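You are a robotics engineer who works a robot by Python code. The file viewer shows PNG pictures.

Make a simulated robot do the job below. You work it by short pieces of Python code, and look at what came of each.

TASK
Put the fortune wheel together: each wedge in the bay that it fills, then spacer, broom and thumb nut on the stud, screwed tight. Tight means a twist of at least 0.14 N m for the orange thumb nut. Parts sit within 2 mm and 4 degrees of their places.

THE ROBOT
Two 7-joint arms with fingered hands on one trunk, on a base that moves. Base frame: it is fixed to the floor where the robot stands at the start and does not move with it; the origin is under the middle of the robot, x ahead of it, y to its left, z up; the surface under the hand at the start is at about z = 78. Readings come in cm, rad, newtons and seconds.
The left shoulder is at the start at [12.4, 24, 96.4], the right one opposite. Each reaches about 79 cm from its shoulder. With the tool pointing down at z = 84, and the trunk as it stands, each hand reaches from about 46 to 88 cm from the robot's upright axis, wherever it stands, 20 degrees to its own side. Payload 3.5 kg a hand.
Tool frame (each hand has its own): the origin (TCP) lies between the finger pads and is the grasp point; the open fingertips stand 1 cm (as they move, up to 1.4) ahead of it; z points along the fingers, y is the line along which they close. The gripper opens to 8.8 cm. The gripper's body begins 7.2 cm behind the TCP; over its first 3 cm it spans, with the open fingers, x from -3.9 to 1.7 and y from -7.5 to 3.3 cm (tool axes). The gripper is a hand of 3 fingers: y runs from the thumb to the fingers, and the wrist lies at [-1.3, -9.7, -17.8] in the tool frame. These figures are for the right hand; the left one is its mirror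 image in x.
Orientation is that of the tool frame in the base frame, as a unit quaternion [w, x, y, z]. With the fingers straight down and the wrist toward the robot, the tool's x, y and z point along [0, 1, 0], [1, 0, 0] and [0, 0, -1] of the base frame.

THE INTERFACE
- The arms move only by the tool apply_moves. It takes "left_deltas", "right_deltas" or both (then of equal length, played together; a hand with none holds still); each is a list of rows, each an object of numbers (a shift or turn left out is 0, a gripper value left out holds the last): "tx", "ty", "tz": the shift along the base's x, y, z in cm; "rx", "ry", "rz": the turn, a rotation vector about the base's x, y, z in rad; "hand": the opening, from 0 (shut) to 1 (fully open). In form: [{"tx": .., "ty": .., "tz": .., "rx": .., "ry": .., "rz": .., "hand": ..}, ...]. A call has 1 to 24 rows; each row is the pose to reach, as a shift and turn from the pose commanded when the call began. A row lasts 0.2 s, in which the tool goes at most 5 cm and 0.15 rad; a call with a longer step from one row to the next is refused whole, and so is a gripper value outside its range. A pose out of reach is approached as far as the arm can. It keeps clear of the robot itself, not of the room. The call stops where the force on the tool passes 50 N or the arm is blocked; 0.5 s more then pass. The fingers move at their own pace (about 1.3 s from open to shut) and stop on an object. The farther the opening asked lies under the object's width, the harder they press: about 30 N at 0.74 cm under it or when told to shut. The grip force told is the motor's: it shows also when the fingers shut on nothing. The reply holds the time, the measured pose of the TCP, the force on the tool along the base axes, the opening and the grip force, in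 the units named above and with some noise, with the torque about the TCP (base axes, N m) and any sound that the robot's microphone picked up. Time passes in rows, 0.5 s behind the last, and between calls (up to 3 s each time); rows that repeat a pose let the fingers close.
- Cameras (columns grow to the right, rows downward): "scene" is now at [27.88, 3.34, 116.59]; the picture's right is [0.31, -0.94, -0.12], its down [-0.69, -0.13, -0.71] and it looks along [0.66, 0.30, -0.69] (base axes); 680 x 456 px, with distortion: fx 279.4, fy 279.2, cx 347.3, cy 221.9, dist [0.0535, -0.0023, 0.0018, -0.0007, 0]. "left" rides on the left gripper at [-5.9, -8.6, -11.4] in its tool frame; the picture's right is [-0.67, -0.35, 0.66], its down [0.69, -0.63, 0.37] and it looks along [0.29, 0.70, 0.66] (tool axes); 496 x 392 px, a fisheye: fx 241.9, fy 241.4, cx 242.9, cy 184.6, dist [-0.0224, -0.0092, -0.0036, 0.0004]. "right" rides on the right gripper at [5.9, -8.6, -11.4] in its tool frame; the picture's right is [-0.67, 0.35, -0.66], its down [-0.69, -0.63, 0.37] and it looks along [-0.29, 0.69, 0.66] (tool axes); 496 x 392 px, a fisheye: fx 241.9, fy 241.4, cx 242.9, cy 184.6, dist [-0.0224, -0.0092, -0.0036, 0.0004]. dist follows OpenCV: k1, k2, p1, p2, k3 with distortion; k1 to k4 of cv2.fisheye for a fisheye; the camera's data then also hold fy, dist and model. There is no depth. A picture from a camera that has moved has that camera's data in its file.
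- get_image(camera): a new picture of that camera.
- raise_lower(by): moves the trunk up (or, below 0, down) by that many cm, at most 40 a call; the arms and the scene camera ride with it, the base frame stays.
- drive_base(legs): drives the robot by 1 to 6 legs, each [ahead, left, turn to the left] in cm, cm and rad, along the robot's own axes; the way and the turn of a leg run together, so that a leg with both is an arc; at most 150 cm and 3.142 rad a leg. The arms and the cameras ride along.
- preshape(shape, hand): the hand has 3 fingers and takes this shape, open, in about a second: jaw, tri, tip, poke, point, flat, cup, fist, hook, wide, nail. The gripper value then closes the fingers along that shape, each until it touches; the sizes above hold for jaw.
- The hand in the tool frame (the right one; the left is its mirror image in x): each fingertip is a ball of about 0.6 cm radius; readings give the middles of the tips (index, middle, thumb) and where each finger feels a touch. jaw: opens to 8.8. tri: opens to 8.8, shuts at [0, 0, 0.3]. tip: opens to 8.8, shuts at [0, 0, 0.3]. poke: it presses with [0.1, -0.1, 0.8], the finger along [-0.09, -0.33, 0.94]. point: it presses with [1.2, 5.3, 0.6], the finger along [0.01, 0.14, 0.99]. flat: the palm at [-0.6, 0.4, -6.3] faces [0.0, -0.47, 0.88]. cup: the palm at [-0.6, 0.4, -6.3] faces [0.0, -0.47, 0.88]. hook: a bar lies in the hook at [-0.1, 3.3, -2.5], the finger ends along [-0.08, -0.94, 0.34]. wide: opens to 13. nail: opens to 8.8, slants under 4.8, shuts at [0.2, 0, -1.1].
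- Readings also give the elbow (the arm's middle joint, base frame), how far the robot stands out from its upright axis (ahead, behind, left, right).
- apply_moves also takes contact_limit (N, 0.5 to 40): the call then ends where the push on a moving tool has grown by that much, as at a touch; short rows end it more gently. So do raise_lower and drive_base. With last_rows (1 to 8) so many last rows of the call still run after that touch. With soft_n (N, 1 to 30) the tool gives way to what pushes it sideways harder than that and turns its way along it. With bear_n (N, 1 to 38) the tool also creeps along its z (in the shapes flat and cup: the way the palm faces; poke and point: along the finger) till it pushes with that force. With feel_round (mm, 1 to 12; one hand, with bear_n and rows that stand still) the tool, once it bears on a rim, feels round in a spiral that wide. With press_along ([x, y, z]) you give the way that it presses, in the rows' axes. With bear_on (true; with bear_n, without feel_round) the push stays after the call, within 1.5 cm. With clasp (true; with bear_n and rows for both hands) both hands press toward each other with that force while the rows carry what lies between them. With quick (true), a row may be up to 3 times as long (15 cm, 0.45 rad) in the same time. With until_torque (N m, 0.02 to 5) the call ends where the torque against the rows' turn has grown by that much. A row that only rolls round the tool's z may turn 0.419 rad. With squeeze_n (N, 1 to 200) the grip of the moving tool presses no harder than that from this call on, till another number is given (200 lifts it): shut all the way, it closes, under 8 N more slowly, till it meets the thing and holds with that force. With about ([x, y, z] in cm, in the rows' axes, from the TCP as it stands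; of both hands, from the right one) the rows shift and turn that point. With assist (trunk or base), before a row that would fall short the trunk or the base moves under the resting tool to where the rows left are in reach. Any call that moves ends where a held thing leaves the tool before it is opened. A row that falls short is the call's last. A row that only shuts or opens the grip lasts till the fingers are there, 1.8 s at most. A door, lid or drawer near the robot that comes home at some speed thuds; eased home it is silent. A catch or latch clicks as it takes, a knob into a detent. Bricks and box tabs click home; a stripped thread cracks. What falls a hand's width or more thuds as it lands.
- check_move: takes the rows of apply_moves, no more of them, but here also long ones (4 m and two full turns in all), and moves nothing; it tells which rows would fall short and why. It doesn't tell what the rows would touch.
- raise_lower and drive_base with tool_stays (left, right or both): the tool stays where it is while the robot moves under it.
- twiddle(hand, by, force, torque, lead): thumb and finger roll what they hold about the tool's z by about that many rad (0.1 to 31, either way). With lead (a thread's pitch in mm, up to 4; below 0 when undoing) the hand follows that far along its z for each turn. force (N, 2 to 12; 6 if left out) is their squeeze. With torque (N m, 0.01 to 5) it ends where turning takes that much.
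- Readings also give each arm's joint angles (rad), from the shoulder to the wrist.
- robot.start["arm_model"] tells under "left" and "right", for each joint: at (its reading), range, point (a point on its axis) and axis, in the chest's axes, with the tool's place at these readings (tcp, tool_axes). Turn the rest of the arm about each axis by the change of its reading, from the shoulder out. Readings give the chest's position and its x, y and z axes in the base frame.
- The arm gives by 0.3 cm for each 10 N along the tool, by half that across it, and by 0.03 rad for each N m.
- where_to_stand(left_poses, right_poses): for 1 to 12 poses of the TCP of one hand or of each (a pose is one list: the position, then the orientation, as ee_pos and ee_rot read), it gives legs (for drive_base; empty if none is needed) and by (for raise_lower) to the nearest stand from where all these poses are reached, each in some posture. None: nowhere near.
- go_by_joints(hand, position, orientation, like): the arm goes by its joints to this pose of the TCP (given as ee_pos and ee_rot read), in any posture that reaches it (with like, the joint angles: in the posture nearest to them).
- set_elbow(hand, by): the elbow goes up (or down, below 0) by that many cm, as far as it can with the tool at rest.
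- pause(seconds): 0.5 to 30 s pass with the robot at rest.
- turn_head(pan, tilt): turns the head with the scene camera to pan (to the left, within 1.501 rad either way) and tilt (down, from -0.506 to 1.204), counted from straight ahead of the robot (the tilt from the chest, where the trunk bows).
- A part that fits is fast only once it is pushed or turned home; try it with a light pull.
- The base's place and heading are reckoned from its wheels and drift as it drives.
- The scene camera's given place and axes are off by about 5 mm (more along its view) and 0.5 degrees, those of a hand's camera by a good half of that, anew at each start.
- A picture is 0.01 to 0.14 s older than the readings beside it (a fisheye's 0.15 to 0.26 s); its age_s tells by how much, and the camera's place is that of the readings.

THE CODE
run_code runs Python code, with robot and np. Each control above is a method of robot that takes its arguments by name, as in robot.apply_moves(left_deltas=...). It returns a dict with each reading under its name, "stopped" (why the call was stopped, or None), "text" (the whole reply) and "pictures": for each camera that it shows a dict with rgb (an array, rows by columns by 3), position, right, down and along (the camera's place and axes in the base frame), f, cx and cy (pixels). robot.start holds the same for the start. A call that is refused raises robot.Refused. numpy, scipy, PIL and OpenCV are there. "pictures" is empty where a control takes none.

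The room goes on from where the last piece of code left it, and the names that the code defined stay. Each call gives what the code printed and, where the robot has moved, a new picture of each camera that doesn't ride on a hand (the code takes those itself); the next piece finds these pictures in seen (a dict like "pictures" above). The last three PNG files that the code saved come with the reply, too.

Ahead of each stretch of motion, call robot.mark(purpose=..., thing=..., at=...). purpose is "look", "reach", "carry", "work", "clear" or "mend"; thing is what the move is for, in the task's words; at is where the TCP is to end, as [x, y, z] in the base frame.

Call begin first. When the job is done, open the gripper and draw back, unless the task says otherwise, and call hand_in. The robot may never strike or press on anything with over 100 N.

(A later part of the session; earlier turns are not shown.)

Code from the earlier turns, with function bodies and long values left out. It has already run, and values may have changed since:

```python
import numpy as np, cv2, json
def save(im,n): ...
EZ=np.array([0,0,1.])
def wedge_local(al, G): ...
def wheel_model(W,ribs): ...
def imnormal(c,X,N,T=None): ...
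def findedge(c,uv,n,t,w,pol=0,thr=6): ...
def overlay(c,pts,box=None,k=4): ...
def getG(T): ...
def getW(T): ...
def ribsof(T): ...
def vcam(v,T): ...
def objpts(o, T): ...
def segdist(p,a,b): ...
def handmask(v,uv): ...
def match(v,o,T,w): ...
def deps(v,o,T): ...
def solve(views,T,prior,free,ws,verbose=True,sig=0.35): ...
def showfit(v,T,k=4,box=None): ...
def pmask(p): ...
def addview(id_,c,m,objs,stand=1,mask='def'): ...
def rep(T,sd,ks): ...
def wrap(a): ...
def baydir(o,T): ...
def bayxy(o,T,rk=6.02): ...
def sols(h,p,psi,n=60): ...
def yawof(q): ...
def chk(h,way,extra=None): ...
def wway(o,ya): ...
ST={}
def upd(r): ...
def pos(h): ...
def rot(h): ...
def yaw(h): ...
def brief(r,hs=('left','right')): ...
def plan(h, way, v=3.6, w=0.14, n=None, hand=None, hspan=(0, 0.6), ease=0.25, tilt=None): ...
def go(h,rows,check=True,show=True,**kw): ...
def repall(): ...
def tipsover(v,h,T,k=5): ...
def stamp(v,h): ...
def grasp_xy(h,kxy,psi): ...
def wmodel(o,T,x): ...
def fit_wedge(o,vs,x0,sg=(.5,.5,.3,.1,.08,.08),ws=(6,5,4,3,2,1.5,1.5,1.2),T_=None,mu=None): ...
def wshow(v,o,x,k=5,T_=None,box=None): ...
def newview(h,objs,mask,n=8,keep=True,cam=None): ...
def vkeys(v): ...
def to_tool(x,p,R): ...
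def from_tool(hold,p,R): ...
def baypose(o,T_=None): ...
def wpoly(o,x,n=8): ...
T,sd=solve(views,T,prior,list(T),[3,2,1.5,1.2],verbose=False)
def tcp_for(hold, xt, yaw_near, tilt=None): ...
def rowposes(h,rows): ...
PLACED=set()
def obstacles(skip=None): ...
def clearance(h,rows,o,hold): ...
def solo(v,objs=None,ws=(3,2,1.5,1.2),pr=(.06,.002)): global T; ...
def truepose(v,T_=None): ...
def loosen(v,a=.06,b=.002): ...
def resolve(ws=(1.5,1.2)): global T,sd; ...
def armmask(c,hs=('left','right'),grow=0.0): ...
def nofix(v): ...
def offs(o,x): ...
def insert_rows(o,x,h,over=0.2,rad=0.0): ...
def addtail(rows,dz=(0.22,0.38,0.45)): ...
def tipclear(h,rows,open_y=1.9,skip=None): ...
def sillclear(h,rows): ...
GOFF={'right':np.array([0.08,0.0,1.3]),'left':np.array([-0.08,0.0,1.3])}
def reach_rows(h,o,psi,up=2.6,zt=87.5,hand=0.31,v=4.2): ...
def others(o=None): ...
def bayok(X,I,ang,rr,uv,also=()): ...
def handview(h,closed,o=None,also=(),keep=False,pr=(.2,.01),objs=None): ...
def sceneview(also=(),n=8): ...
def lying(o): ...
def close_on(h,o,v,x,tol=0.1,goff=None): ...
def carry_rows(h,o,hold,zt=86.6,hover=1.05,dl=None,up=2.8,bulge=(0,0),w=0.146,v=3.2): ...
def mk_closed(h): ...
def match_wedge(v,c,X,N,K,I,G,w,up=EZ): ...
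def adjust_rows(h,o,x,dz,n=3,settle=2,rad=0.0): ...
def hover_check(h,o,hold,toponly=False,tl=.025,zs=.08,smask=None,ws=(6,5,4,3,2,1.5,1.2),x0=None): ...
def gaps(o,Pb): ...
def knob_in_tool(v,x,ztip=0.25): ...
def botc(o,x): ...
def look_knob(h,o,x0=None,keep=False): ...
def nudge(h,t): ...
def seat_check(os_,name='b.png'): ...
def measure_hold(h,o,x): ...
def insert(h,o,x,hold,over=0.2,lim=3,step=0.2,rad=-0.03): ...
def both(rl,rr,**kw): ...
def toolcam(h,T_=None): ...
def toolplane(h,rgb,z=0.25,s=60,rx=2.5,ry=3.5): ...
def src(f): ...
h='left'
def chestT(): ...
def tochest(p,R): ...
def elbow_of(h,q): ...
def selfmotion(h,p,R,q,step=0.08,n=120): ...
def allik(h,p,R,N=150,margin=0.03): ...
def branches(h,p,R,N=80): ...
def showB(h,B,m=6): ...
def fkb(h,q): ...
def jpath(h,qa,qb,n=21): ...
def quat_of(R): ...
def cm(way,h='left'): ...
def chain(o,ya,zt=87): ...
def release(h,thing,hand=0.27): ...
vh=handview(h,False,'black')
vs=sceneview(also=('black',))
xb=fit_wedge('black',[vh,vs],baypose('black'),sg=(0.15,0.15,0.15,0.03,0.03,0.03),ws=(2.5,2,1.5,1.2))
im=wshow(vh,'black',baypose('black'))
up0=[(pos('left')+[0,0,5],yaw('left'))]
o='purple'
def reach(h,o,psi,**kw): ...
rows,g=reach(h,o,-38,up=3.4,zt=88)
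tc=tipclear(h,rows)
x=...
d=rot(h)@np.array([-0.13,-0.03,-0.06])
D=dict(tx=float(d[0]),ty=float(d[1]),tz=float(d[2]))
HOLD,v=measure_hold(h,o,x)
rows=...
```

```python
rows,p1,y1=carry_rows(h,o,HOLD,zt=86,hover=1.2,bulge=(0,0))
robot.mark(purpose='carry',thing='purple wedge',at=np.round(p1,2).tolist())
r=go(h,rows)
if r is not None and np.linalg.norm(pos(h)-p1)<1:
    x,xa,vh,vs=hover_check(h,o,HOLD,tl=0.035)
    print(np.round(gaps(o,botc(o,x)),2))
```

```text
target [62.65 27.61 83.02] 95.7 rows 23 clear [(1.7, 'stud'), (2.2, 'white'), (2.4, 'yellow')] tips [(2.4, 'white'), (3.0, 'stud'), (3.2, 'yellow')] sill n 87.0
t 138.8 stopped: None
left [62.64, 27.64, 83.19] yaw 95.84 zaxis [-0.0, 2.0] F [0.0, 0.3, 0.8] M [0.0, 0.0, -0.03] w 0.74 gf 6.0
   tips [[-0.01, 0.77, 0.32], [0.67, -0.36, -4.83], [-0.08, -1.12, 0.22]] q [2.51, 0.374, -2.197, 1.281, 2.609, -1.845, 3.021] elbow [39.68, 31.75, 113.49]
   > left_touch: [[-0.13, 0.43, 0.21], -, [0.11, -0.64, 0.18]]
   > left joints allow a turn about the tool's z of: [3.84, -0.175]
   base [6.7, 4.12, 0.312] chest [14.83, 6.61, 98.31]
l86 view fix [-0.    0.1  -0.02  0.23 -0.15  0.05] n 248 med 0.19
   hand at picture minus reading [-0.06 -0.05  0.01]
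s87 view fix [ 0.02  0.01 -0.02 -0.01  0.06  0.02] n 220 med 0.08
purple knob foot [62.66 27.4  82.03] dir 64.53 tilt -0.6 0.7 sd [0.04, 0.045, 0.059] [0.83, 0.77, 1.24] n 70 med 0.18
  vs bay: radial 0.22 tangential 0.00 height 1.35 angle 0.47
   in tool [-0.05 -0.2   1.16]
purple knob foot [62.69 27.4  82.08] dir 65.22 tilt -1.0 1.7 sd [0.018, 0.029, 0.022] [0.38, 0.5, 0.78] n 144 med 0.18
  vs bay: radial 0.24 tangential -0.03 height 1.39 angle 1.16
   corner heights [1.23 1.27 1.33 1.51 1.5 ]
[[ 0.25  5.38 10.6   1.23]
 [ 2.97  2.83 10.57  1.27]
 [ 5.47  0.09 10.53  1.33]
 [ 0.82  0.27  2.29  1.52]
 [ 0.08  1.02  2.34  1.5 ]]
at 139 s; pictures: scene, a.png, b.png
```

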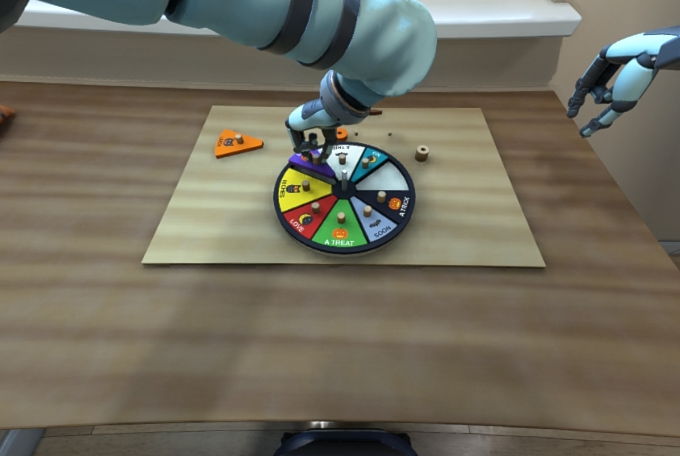

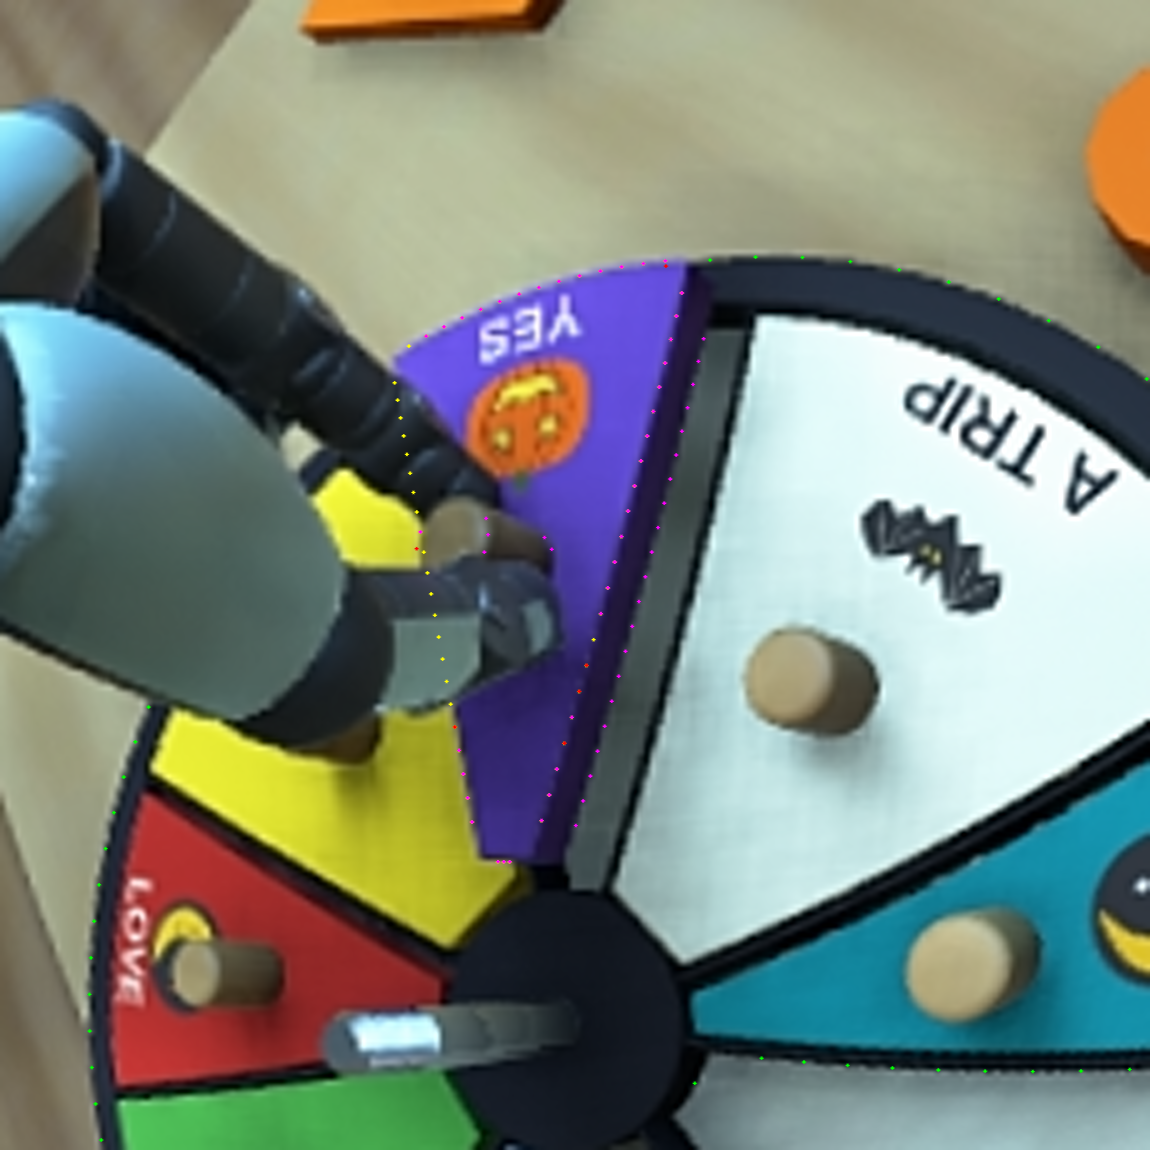

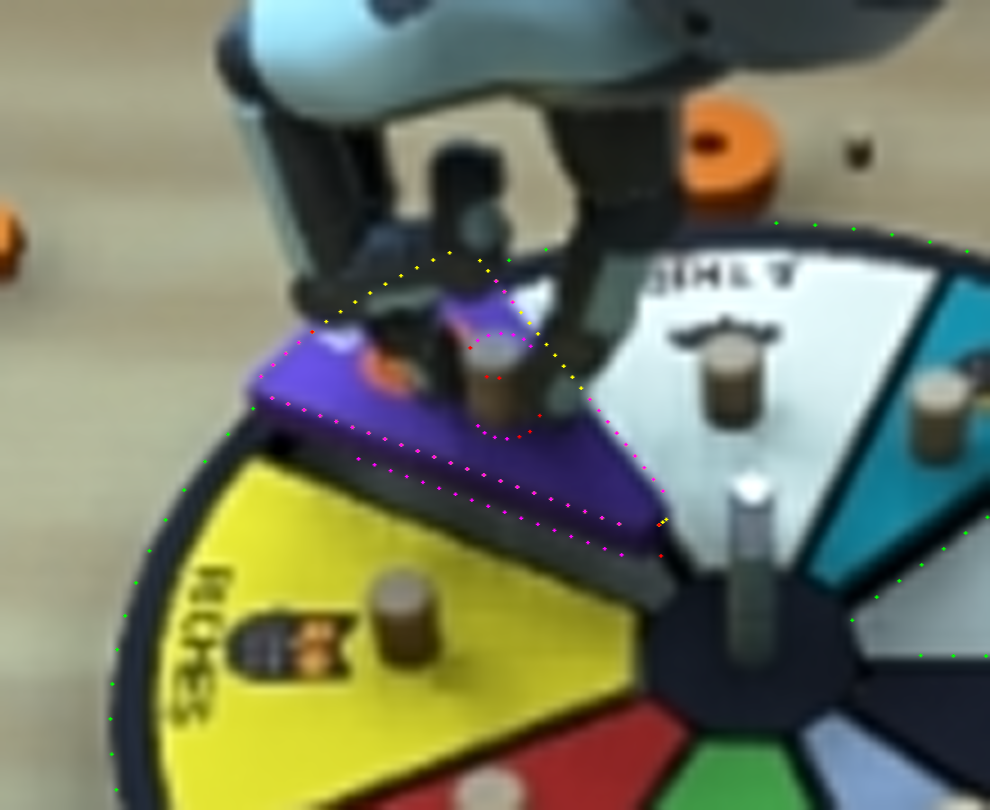

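```python
HOLD=to_tool(x,*truepose(vh))
robot.mark(purpose='carry',thing='purple wedge',at=np.round(pos(h)-[0.1,0.2,1.4],2).tolist())
out=insert(h,o,x,HOLD,rad=-0.01)
```

```text
t 141.1 stopped: stopped in row 9 (left hand): the force on the tool changed by as much as was asked; the commanded pose now lies on the row's line, as far along as the tool got
left [62.6, 27.5, 82.33] yaw 94.81 zaxis [-4.0, 6.0] F [-0.5, 0.4, 1.5] M [0.12, -0.02, 0.0] w 0.75 gf 5.7
   tips [[-0.13, 0.7, 0.36], [0.67, -0.36, -4.83], [0.05, -1.22, 0.25]] q [2.498, 0.367, -2.197, 1.293, 2.585, -1.826, 3.023] elbow [40.19, 31.49, 113.12]
   > left_touch: [[-0.19, 0.64, 0.83], -, [0.03, -0.83, 0.2]]
   > left joints allow a turn about the tool's z of: [3.84, -0.175]
   > stopped in row 9 (left hand): the force on the tool changed by as much as was asked; the commanded pose now lies on the row's line, as far along as the tool got
   base [6.7, 4.12, 0.312] chest [14.8, 6.59, 98.31]
went down 0.86 of 1.39
l88 view fix [ 0.08  0.15 -0.07 -0.16 -0.08  0.09] n 246 med 0.18
   hand at picture minus reading [-0.04 -0.19 -0.06]
s89 view fix [ 0.02  0.01 -0.02 -0.01  0.05  0.02] n 220 med 0.08
purple knob foot [62.67 27.13 81.23] dir 69.21 tilt 1.0 1.9 sd [0.056, 0.064, 0.078] [0.89, 1.15, 1.4] n 38 med 0.21
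  vs bay: radial -0.02 tangential -0.14 height 0.54 angle 5.16
   in tool [-0.1  -0.19  1.04]
purple knob foot [62.7  27.23 81.12] dir 68.58 tilt 1.0 -0.1 sd [0.033, 0.046, 0.036] [0.55, 0.79, 1.09] n 84 med 0.21
  vs bay: radial 0.08 tangential -0.12 height 0.44 angle 4.52
   corner heights [0.49 0.51 0.52 0.37 0.37]
[[ 0.39  5.25 10.6   0.49]
 [ 3.08  2.64 10.44  0.51]
 [ 5.51 -0.11 10.28  0.52]
 [ 0.47  0.54  2.14  0.37]
 [-0.26  1.31  2.35  0.37]]
at 141 s; pictures: scene, a.png, b.png
```

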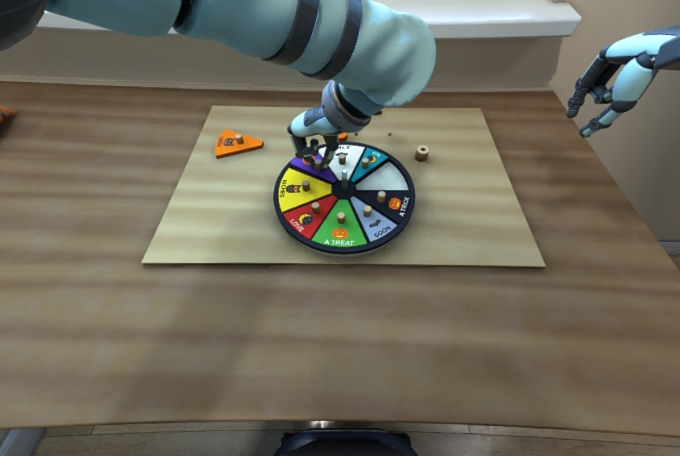

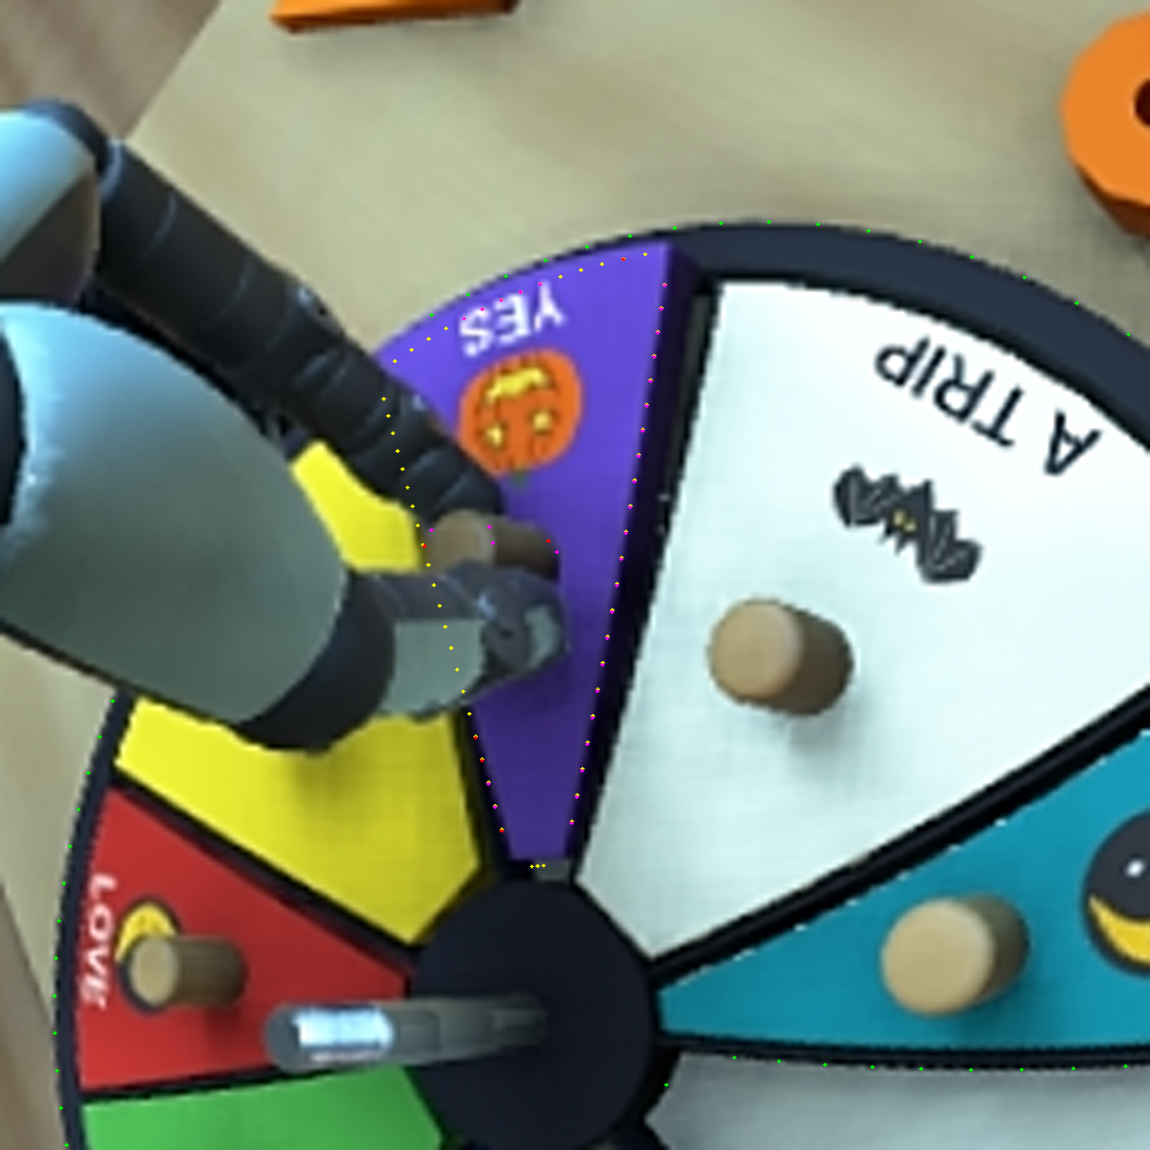

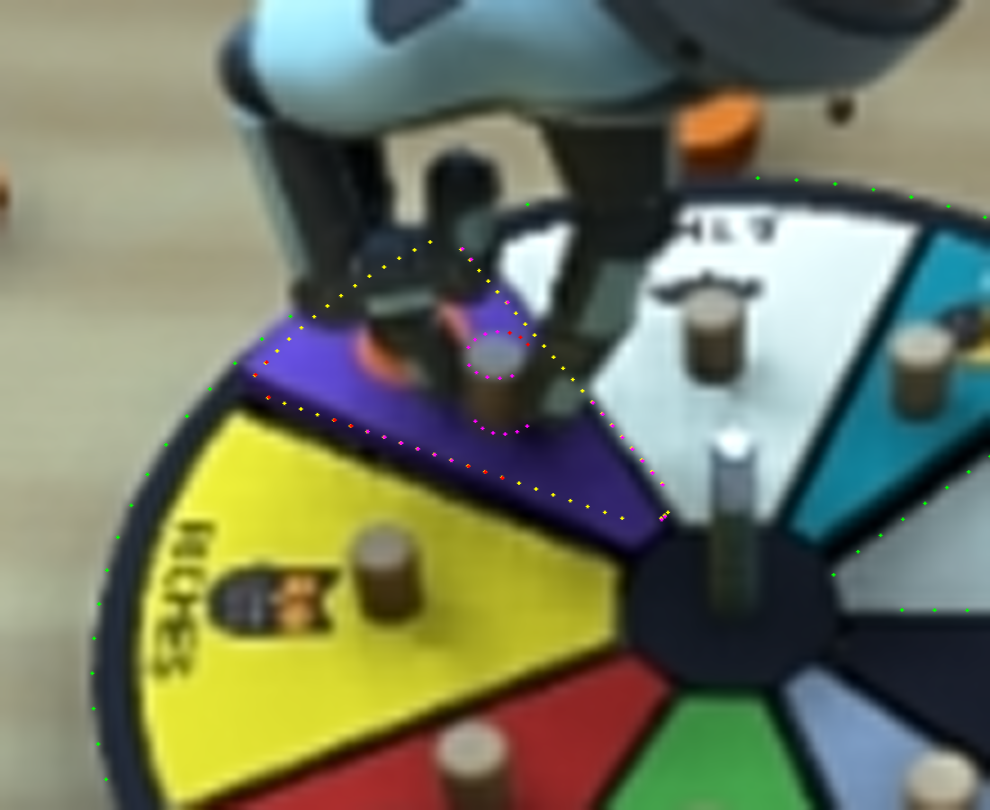

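```python
b=baypose(o);u=np.array([np.cos(b[3]),np.sin(b[3]),0]);tv=np.cross(u,EZ)*np.radians(5)
x0=b.copy();x0[:3]+=u*0.05+[0,0,0.42];x0[4:]=tv[:2]
print(np.round(gaps(o,botc(o,x0)),2))
x,xa,vh,vs=hover_check(h,o,HOLD,tl=0.08,zs=0.2,x0=x0,ws=(5,4,3,2,1.5,1.2))
print(np.round(gaps(o,botc(o,x)),2), T['w_Rin'], T['Ro'])
```

```text
[[ 0.14  5.39 10.46  0.77]
 [ 2.87  2.87 10.46  0.8 ]
 [ 5.39  0.14 10.46  0.77]
 [ 0.9   0.15  2.23  0.08]
 [ 0.15  0.9   2.23  0.08]]
l90 view fix [ 0.08  0.15 -0.07 -0.16 -0.09  0.09] n 246 med 0.18
   hand at picture minus reading [-0.04 -0.19 -0.06]
s91 view fix [ 0.02  0.01 -0.02 -0.01  0.05  0.02] n 220 med 0.08
purple knob foot [62.78 27.29 81.19] dir 65.23 tilt 5.2 -2.8 sd [0.055, 0.045, 0.085] [0.98, 1.05, 1.41] n 65 med 0.25
  vs bay: radial 0.17 tangential -0.16 height 0.50 angle 1.17
   in tool [-0.22 -0.04  1.08]
purple knob foot [62.76 27.29 81.16] dir 64.47 tilt 5.5 -3.9 sd [0.028, 0.03, 0.04] [0.6, 0.71, 1.04] n 129 med 0.38
  vs bay: radial 0.16 tangential -0.14 height 0.47 angle 0.42
   corner heights [0.99 0.98 0.88 0.01 0.02]
[[ 0.06  5.55 10.62  1.  ]
 [ 2.79  3.02 10.58  0.98]
 [ 5.3   0.29 10.53  0.89]
 [ 0.75  0.37  2.34  0.01]
 [ 0.01  1.12  2.41  0.03]] 10.436018650693372 10.416941845365299
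at 141 s; pictures: a.png, b.png
```

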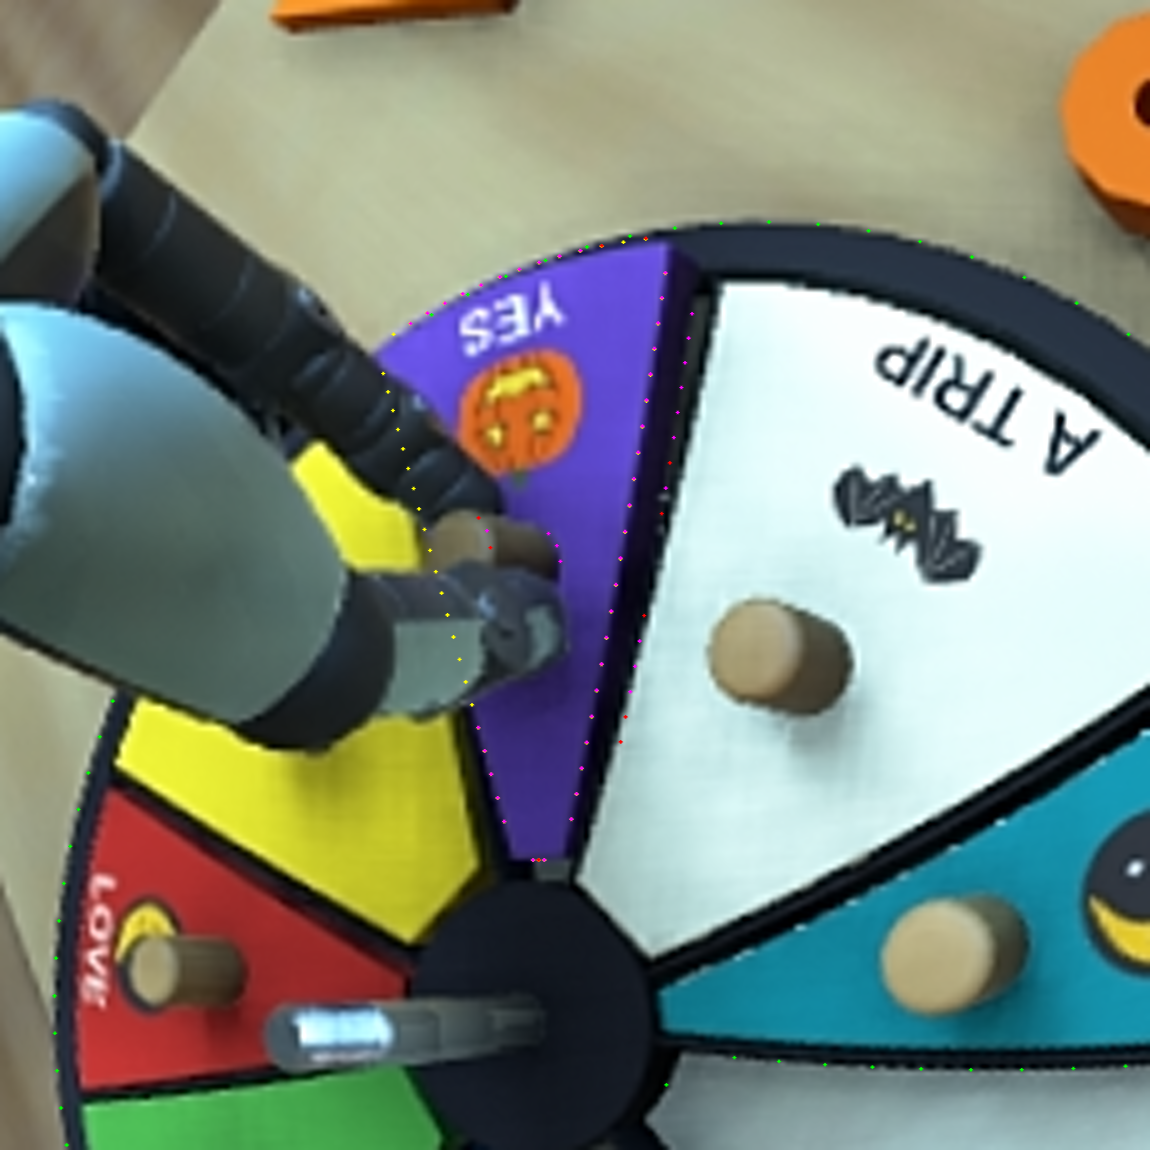

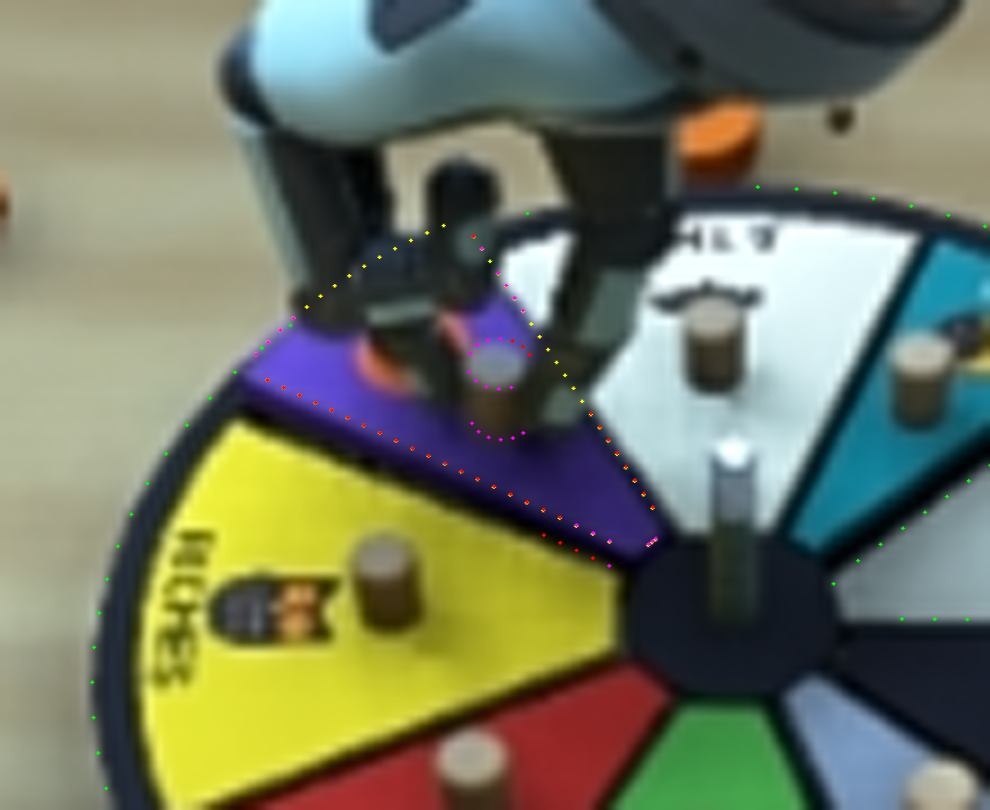

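```python
tn=np.cross(EZ,u)
d=-u*0.26+tn*0.06
rows=[dict(tx=float(d[0]*f),ty=float(d[1]*f),tz=float(z)) for f,z in [(0.5,0.05),(1,0.05),(1,0.0),(1,-0.15),(1,-0.3),(1,-0.45),(1,-0.6)]]
robot.mark(purpose='carry',thing='purple wedge',at=np.round(pos(h)+d-[0,0,0.5],2).tolist())
z0=pos(h)[2]
r=go(h,rows,contact_limit=3)
print('down',z0-pos(h)[2])
x,xa,vh,vs=hover_check(h,o,HOLD,tl=0.05,zs=0.2,x0=baypose(o),ws=(5,4,3,2,1.5,1.2))
print(np.round(gaps(o,botc(o,x)),2))
```

```text
t 143.3 stopped: stopped in row 7 (left hand): the force on the tool changed by as much as was asked; the commanded pose now lies on the row's line, as far along as the tool got
left [62.45, 27.3, 81.8] yaw 94.81 zaxis [-4.0, 6.0] F [0.5, -0.1, 0.3] M [0.01, 0.01, 0.01] w 0.76 gf 5.2
   tips [[-0.1, 0.79, 0.31], [0.67, -0.36, -4.83], [0.05, -1.22, 0.25]] q [2.494, 0.363, -2.197, 1.302, 2.581, -1.815, 3.03] elbow [39.8, 31.54, 112.97]
   > left_touch: [[-0.09, 0.39, 0.25], -, [-0.01, -0.79, 0.27]]
   > left joints allow a turn about the tool's z of: [3.84, -0.175]
   > stopped in row 7 (left hand): the force on the tool changed by as much as was asked; the commanded pose now lies on the row's line, as far along as the tool got
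   base [6.7, 4.12, 0.312] chest [14.83, 6.61, 98.31]
down 0.5300000000000011
l92 view fix [ 0.08  0.09  0.02 -0.05 -0.13  0.14] n 248 med 0.17
   hand at picture minus reading [-0.03 -0.07 -0.09]
s93 view fix [ 0.02  0.01 -0.02 -0.01  0.05  0.02] n 216 med 0.08
purple knob foot [62.48 27.18 80.69] dir 66.57 tilt 0.6 4.0 sd [0.067, 0.075, 0.103] [1.15, 1.23, 1.98] n 58 med 0.42
  vs bay: radial -0.06 tangential 0.06 height 0.00 angle 2.52
   in tool [-0.05 -0.06  1.03]
purple knob foot [62.5  27.12 80.71] dir 65.23 tilt 0.3 1.5 sd [0.023, 0.032, 0.032] [0.56, 0.55, 0.95] n 138 med 0.28
  vs bay: radial -0.11 tangential 0.02 height 0.02 angle 1.17
   corner heights [-0.07 -0.    0.07  0.05  0.03]
[[ 0.21  5.23 10.27 -0.07]
 [ 2.93  2.69 10.25 -0.  ]
 [ 5.43 -0.05 10.23  0.07]
 [ 0.78  0.12  1.97  0.05]
 [ 0.04  0.87  2.01  0.03]]
at 143 s; pictures: scene, a.png, b.png
```

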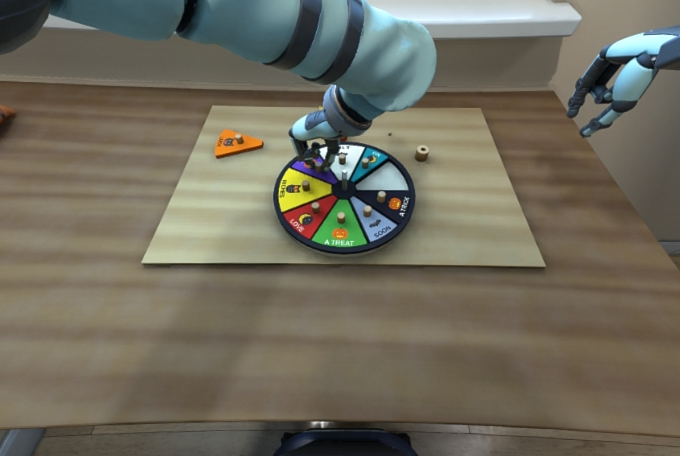

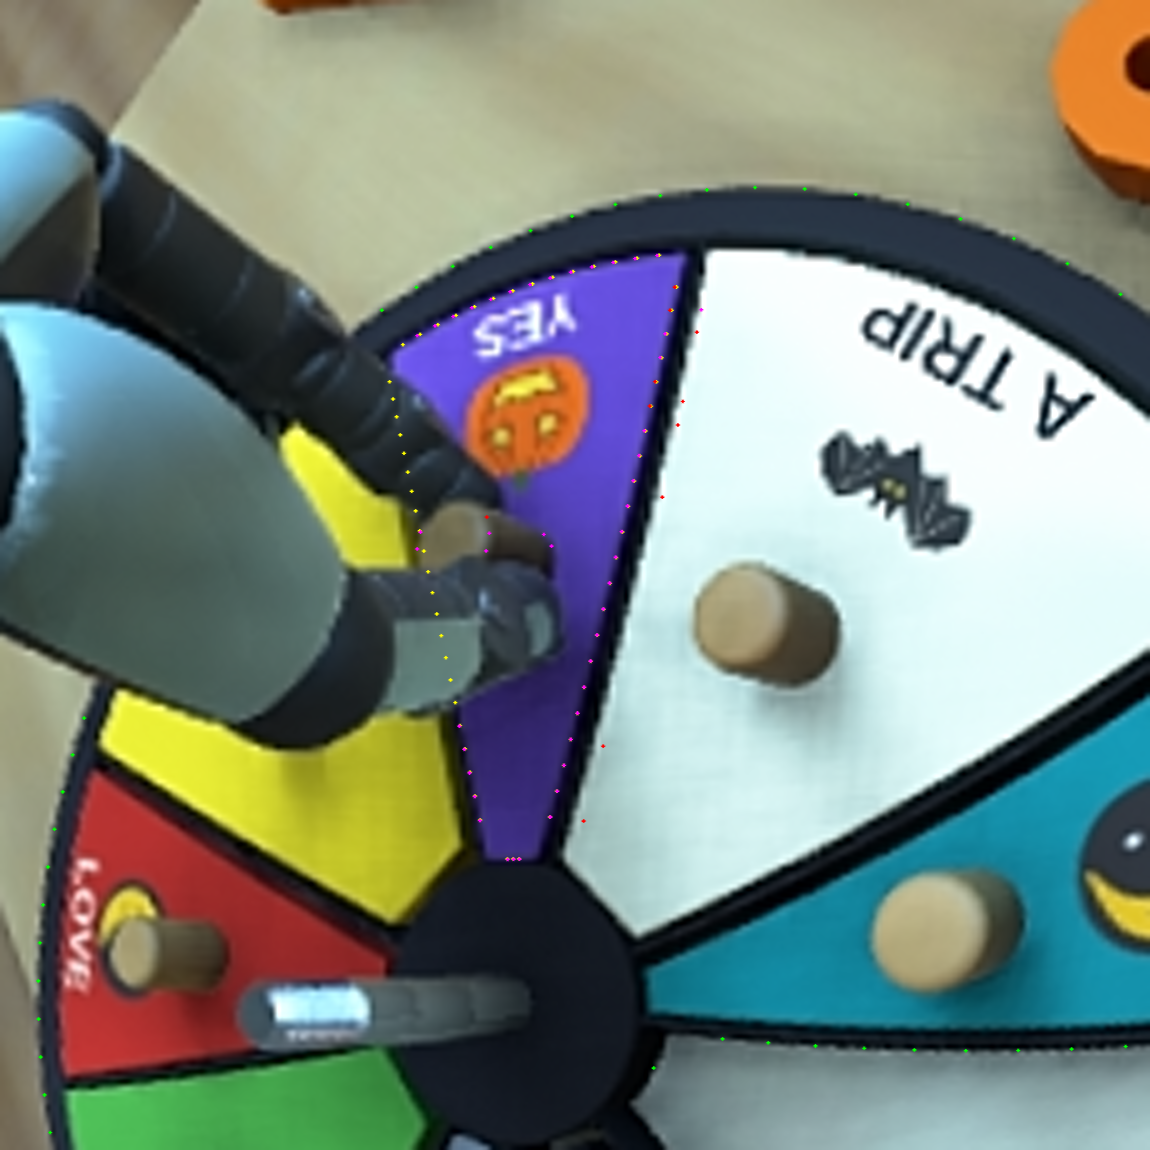

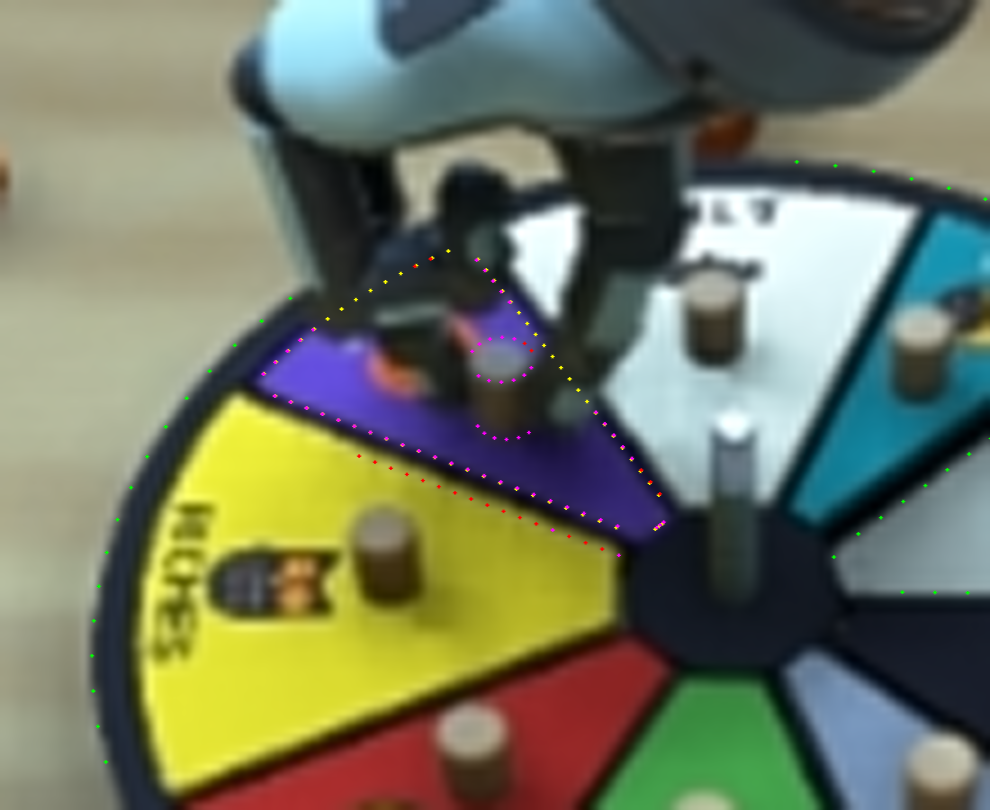

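```python
ok=release(h,'purple wedge',0.28)
PLACED.add('purple');o='orange'
if ST['left_grip_width']>1.8:
    rows,g=reach(h,o,90,up=2.4,zt=86)
    robot.mark(purpose='reach',thing='orange wedge',at=np.round(g,2).tolist())
    r=go(h,rows)
    if r is not None: v,x,t=look_knob(h,o)
```

```text
opened 2.62 [[0.04, 2.02, 0.45], [0.77, -0.3, -4.09], [-0.04, -1.87, 0.14]] ['left_touch: [[-0.32, 2.28, 1.06], -, -]'] None
grasp [65.54 43.84 80.86] rows 11 tips [(0.5, 'orange'), (0.7, 'purple'), (1.9, 'stud')] sill n 81.7
t 147.3 stopped: None
left [65.53, 44.03, 80.85] yaw 90.23 zaxis [2.0, -6.0] F [-0.1, 0.2, 0.1] M [0.01, 0.04, 0.0] w 2.41 gf 0.1
   tips [[-0.02, 1.84, 0.34], [0.79, -0.21, -4.04], [-0.04, -1.87, 0.14]] q [2.337, 0.689, -2.201, 1.265, 2.222, -1.669, 2.665] elbow [38.55, 42.22, 110.57]
   > left joints allow a turn about the tool's z of: [3.142, -0.524]
   base [6.7, 4.12, 0.312] chest [14.73, 6.65, 98.12]
l94 view fix [-0.11 -0.04 -0.04  0.21 -0.01  0.21] n 106 med 0.13
   hand at picture minus reading [-0.02  0.06  0.13]
orange knob foot [65.52 43.89 79.49] dir 107.57 tilt 0.0 0.0 sd [0.011, 0.022, 0.019] [0.23, 0.11, 0.11] n 73 med 0.10
   knob in tool [-0.   -0.19  1.49] want [0.02 0.05 1.22]
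at 147 s; pictures: scene, a.png
```

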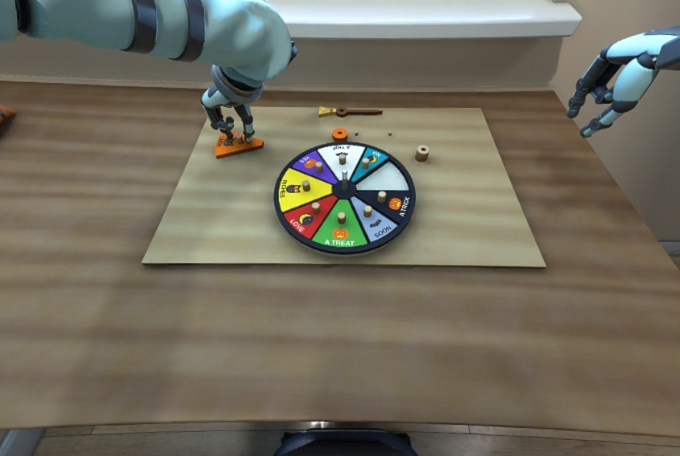

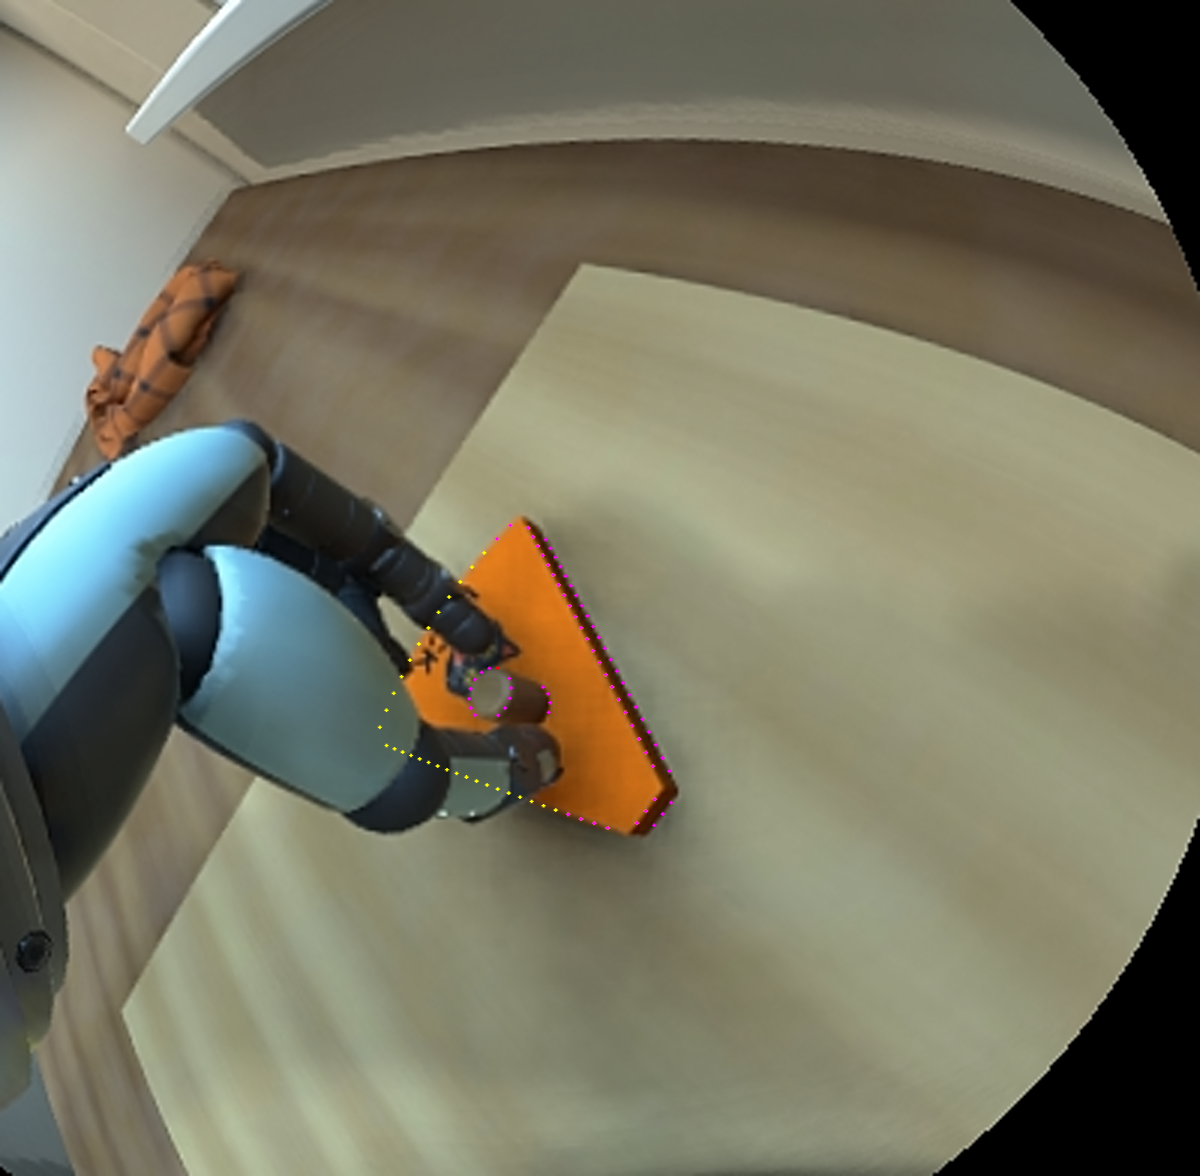

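```python
d=rot(h)@np.array([-0.04,-0.1,0.2])
D=dict(tx=float(d[0]),ty=float(d[1]),tz=float(d[2]))
robot.mark(purpose='reach',thing='orange wedge',at=(pos(h)+d).round(2).tolist())
r=go(h,[D,dict(D,hand=0.0)],squeeze_n=6)
HOLD,v=measure_hold(h,o,x)
for zt,b in [(86.5,(3,0)),(87,(4,-1))]:
    rows,p1,y1=carry_rows(h,o,HOLD,zt=zt,hover=1.15,bulge=b,w=0.149)
    print(len(rows), robot.check_move(left_deltas=rows[:24])['text'][:200])
```

```text
t 148.8 stopped: None
left [65.64, 43.77, 80.71] yaw 90.23 zaxis [2.0, -6.0] F [-0.9, -0.3, 0.9] M [0.04, -0.05, -0.01] w 0.32 gf 5.8
   tips [[-0.14, 0.82, 0.4], [0.79, -0.31, -4.4], [0.08, -1.03, 0.27]] q [2.332, 0.682, -2.201, 1.26, 2.222, -1.667, 2.667] elbow [38.79, 42.21, 110.5]
   > left_touch: [[0.01, 0.45, 0.51], -, [-0.01, -0.7, 0.31]]
   > left joints allow a turn about the tool's z of: [3.142, -0.524]
   base [6.7, 4.12, 0.312] chest [14.72, 6.64, 98.12]
l95 view fix [0.01 0.02 0.02 0.02 0.02 0.15] n 36 med 0.07
   hand at picture minus reading [-0.01 -0.01 -0.03]
orange knob foot [65.46 43.74 79.49] dir 106.06 tilt 0.0 0.0 sd [0.011, 0.021, 0.019] [0.24, 0.21, 0.22] n 68 med 0.09
in tool [ 0.17 -0.01  1.19]
target [63.59 17.09 83.03] -66.5 rows 26 clear [(0.5, 'teal'), (1.2, 'stud'), (1.6, 'white')] tips [(1.9, 'teal'), (2.2, 'stud'), (2.8, 'black')] sill n 81.8
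26 every row is in reach
left fingertips at the last pose, as now bent (base frame): [[63.8, 16.4, 82.7], [64.2, 17.7, 87.5], [63.1, 18.1, 82.8]]
target [63.59 17.09 83.03] -66.5 rows 26 clear [(0.6, 'teal'), (1.5, 'stud'), (1.7, 'black')] tips [(2.0, 'teal'), (2.2, 'stud'), (2.8, 'black')] sill n 81.8
26 every row is in reach
left fingertips at the last pose, as now bent (base frame): [[63.8, 16.4, 82.7], [64.2, 17.7, 87.5], [63.1, 18.1, 82.8]]
at 149 s; pictures: scene, a.png
```

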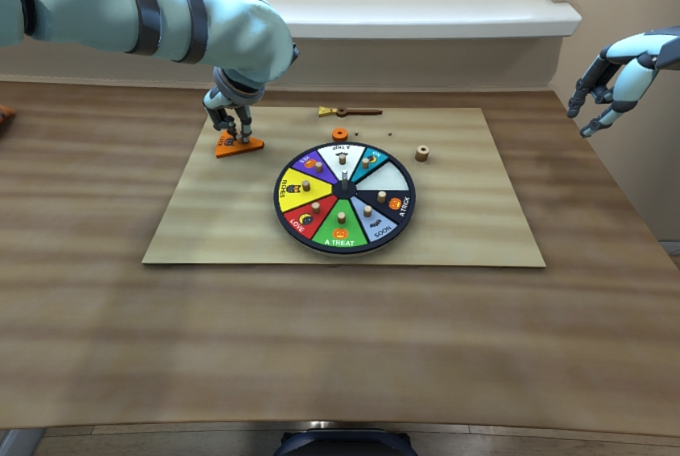

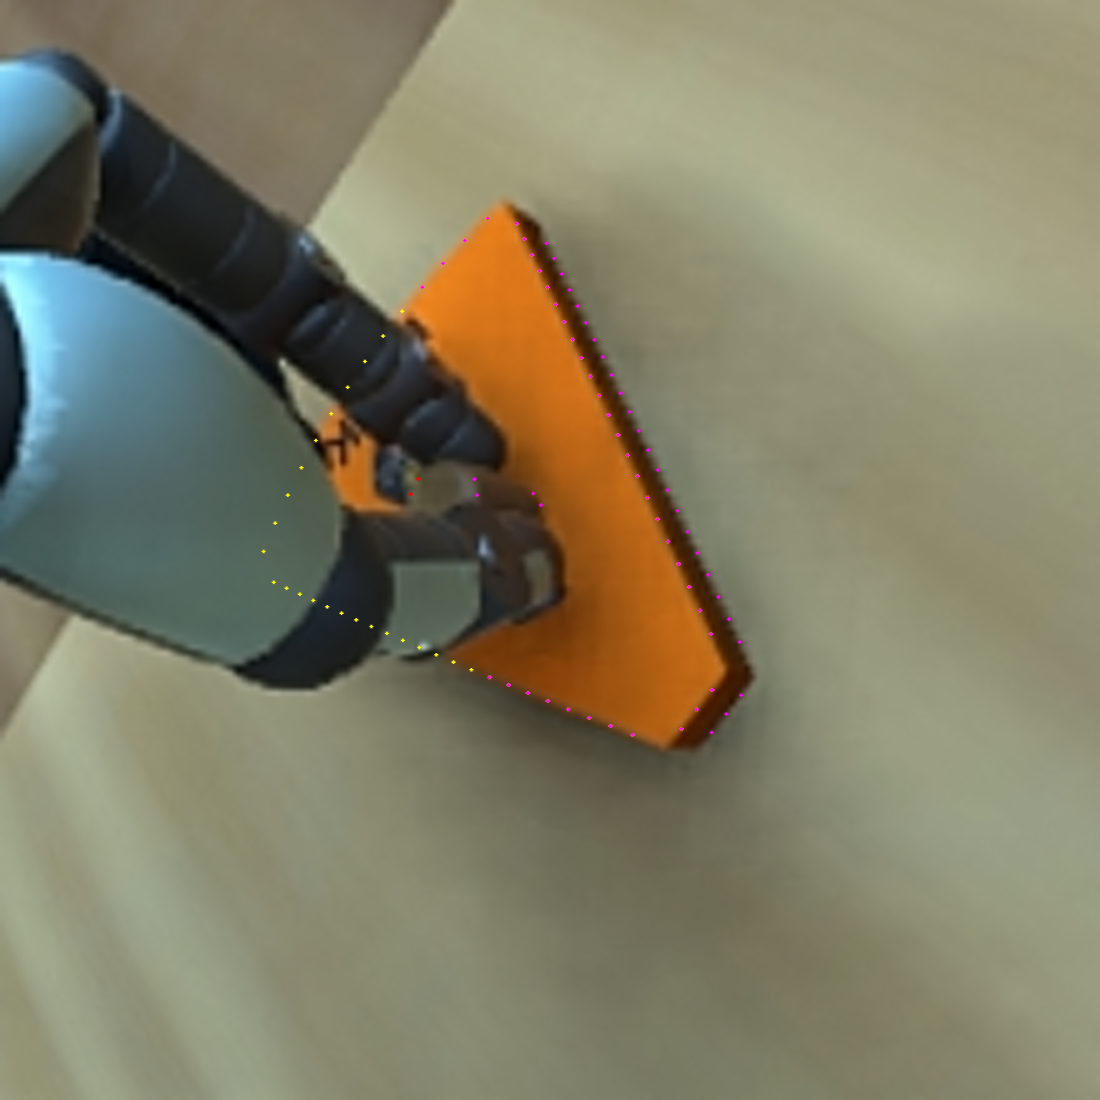

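```python
pA=pos(h);yA=yaw(h);pT=p1+[0,0,0.1]
way=[(pA+[0,0,2.0],yA-3),(np.r_[pA[:2]+(pT[:2]-pA[:2])*0.5+[3.5,0.3],86.4],yA+(y1-yA)*0.52),(np.r_[pA[:2]+(pT[:2]-pA[:2])*0.95+[0.8,-0.3],85.5],yA+(y1-yA)*0.97),(pT+[0,0,0.2],y1)]
rows=addtail(plan(h,way,v=3.2,w=0.149,ease=0.1),dz=(0.2,))
print(len(rows),clearance(h,rows,o,HOLD),tipclear(h,rows),sillclear(h,rows))
print(robot.check_move(left_deltas=rows[:24])['text'][:100])
for rw in rows: print({k:round(v,2) for k,v in rw.items() if k not in('rx','ry')})
```

```text
23 [(0.7, 'teal'), (1.5, 'stud'), (1.7, 'black')] [(0.5, 'orange'), (1.4, 'stud'), (1.9, 'teal')] 81.8
every row is in reach
left fingertips at the last pose, as now bent (base frame): [[63.8, 16.4, 82.6
{'tx': 0.0, 'ty': 0.0, 'tz': 0.82, 'rz': -0.02}
{'tx': 0.0, 'ty': -0.01, 'tz': 2.18, 'rz': -0.07}
{'tx': 0.12, 'ty': -0.42, 'tz': 3.02, 'rz': -0.19}
{'tx': 0.41, 'ty': -1.49, 'tz': 3.81, 'rz': -0.34}
{'tx': 0.77, 'ty': -2.89, 'tz': 4.39, 'rz': -0.49}
{'tx': 1.16, 'ty': -4.48, 'tz': 4.83, 'rz': -0.65}
{'tx': 1.54, 'ty': -6.17, 'tz': 5.15, 'rz': -0.8}
{'tx': 1.88, 'ty': -7.91, 'tz': 5.39, 'rz': -0.95}
{'tx': 2.18, 'ty': -9.66, 'tz': 5.56, 'rz': -1.11}
{'tx': 2.39, 'ty': -11.36, 'tz': 5.65, 'rz': -1.26}
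{'tx': 2.48, 'ty': -12.96, 'tz': 5.69, 'rz': -1.41}
{'tx': 2.41, 'ty': -14.47, 'tz': 5.68, 'rz': -1.57}
{'tx': 2.22, 'ty': -15.98, 'tz': 5.66, 'rz': -1.72}
{'tx': 1.93, 'ty': -17.48, 'tz': 5.62, 'rz': -1.88}
{'tx': 1.54, 'ty': -19.01, 'tz': 5.55, 'rz': -2.03}
{'tx': 1.05, 'ty': -20.55, 'tz': 5.46, 'rz': -2.18}
{'tx': 0.47, 'ty': -22.14, 'tz': 5.31, 'rz': -2.34}
{'tx': -0.2, 'ty': -23.71, 'tz': 5.12, 'rz': -2.48}
{'tx': -0.83, 'ty': -25.03, 'tz': 4.91, 'rz': -2.6}
{'tx': -1.42, 'ty': -26.03, 'tz': 4.3, 'rz': -2.69}
{'tx': -1.84, 'ty': -26.46, 'tz': 3.18, 'rz': -2.72}
{'tx': -2.05, 'ty': -26.68, 'tz': 2.62, 'rz': -2.74}
{'tx': -2.05, 'ty': -26.68, 'tz': 2.42, 'rz': -2.74}
at 149 s; pictures: scene
```

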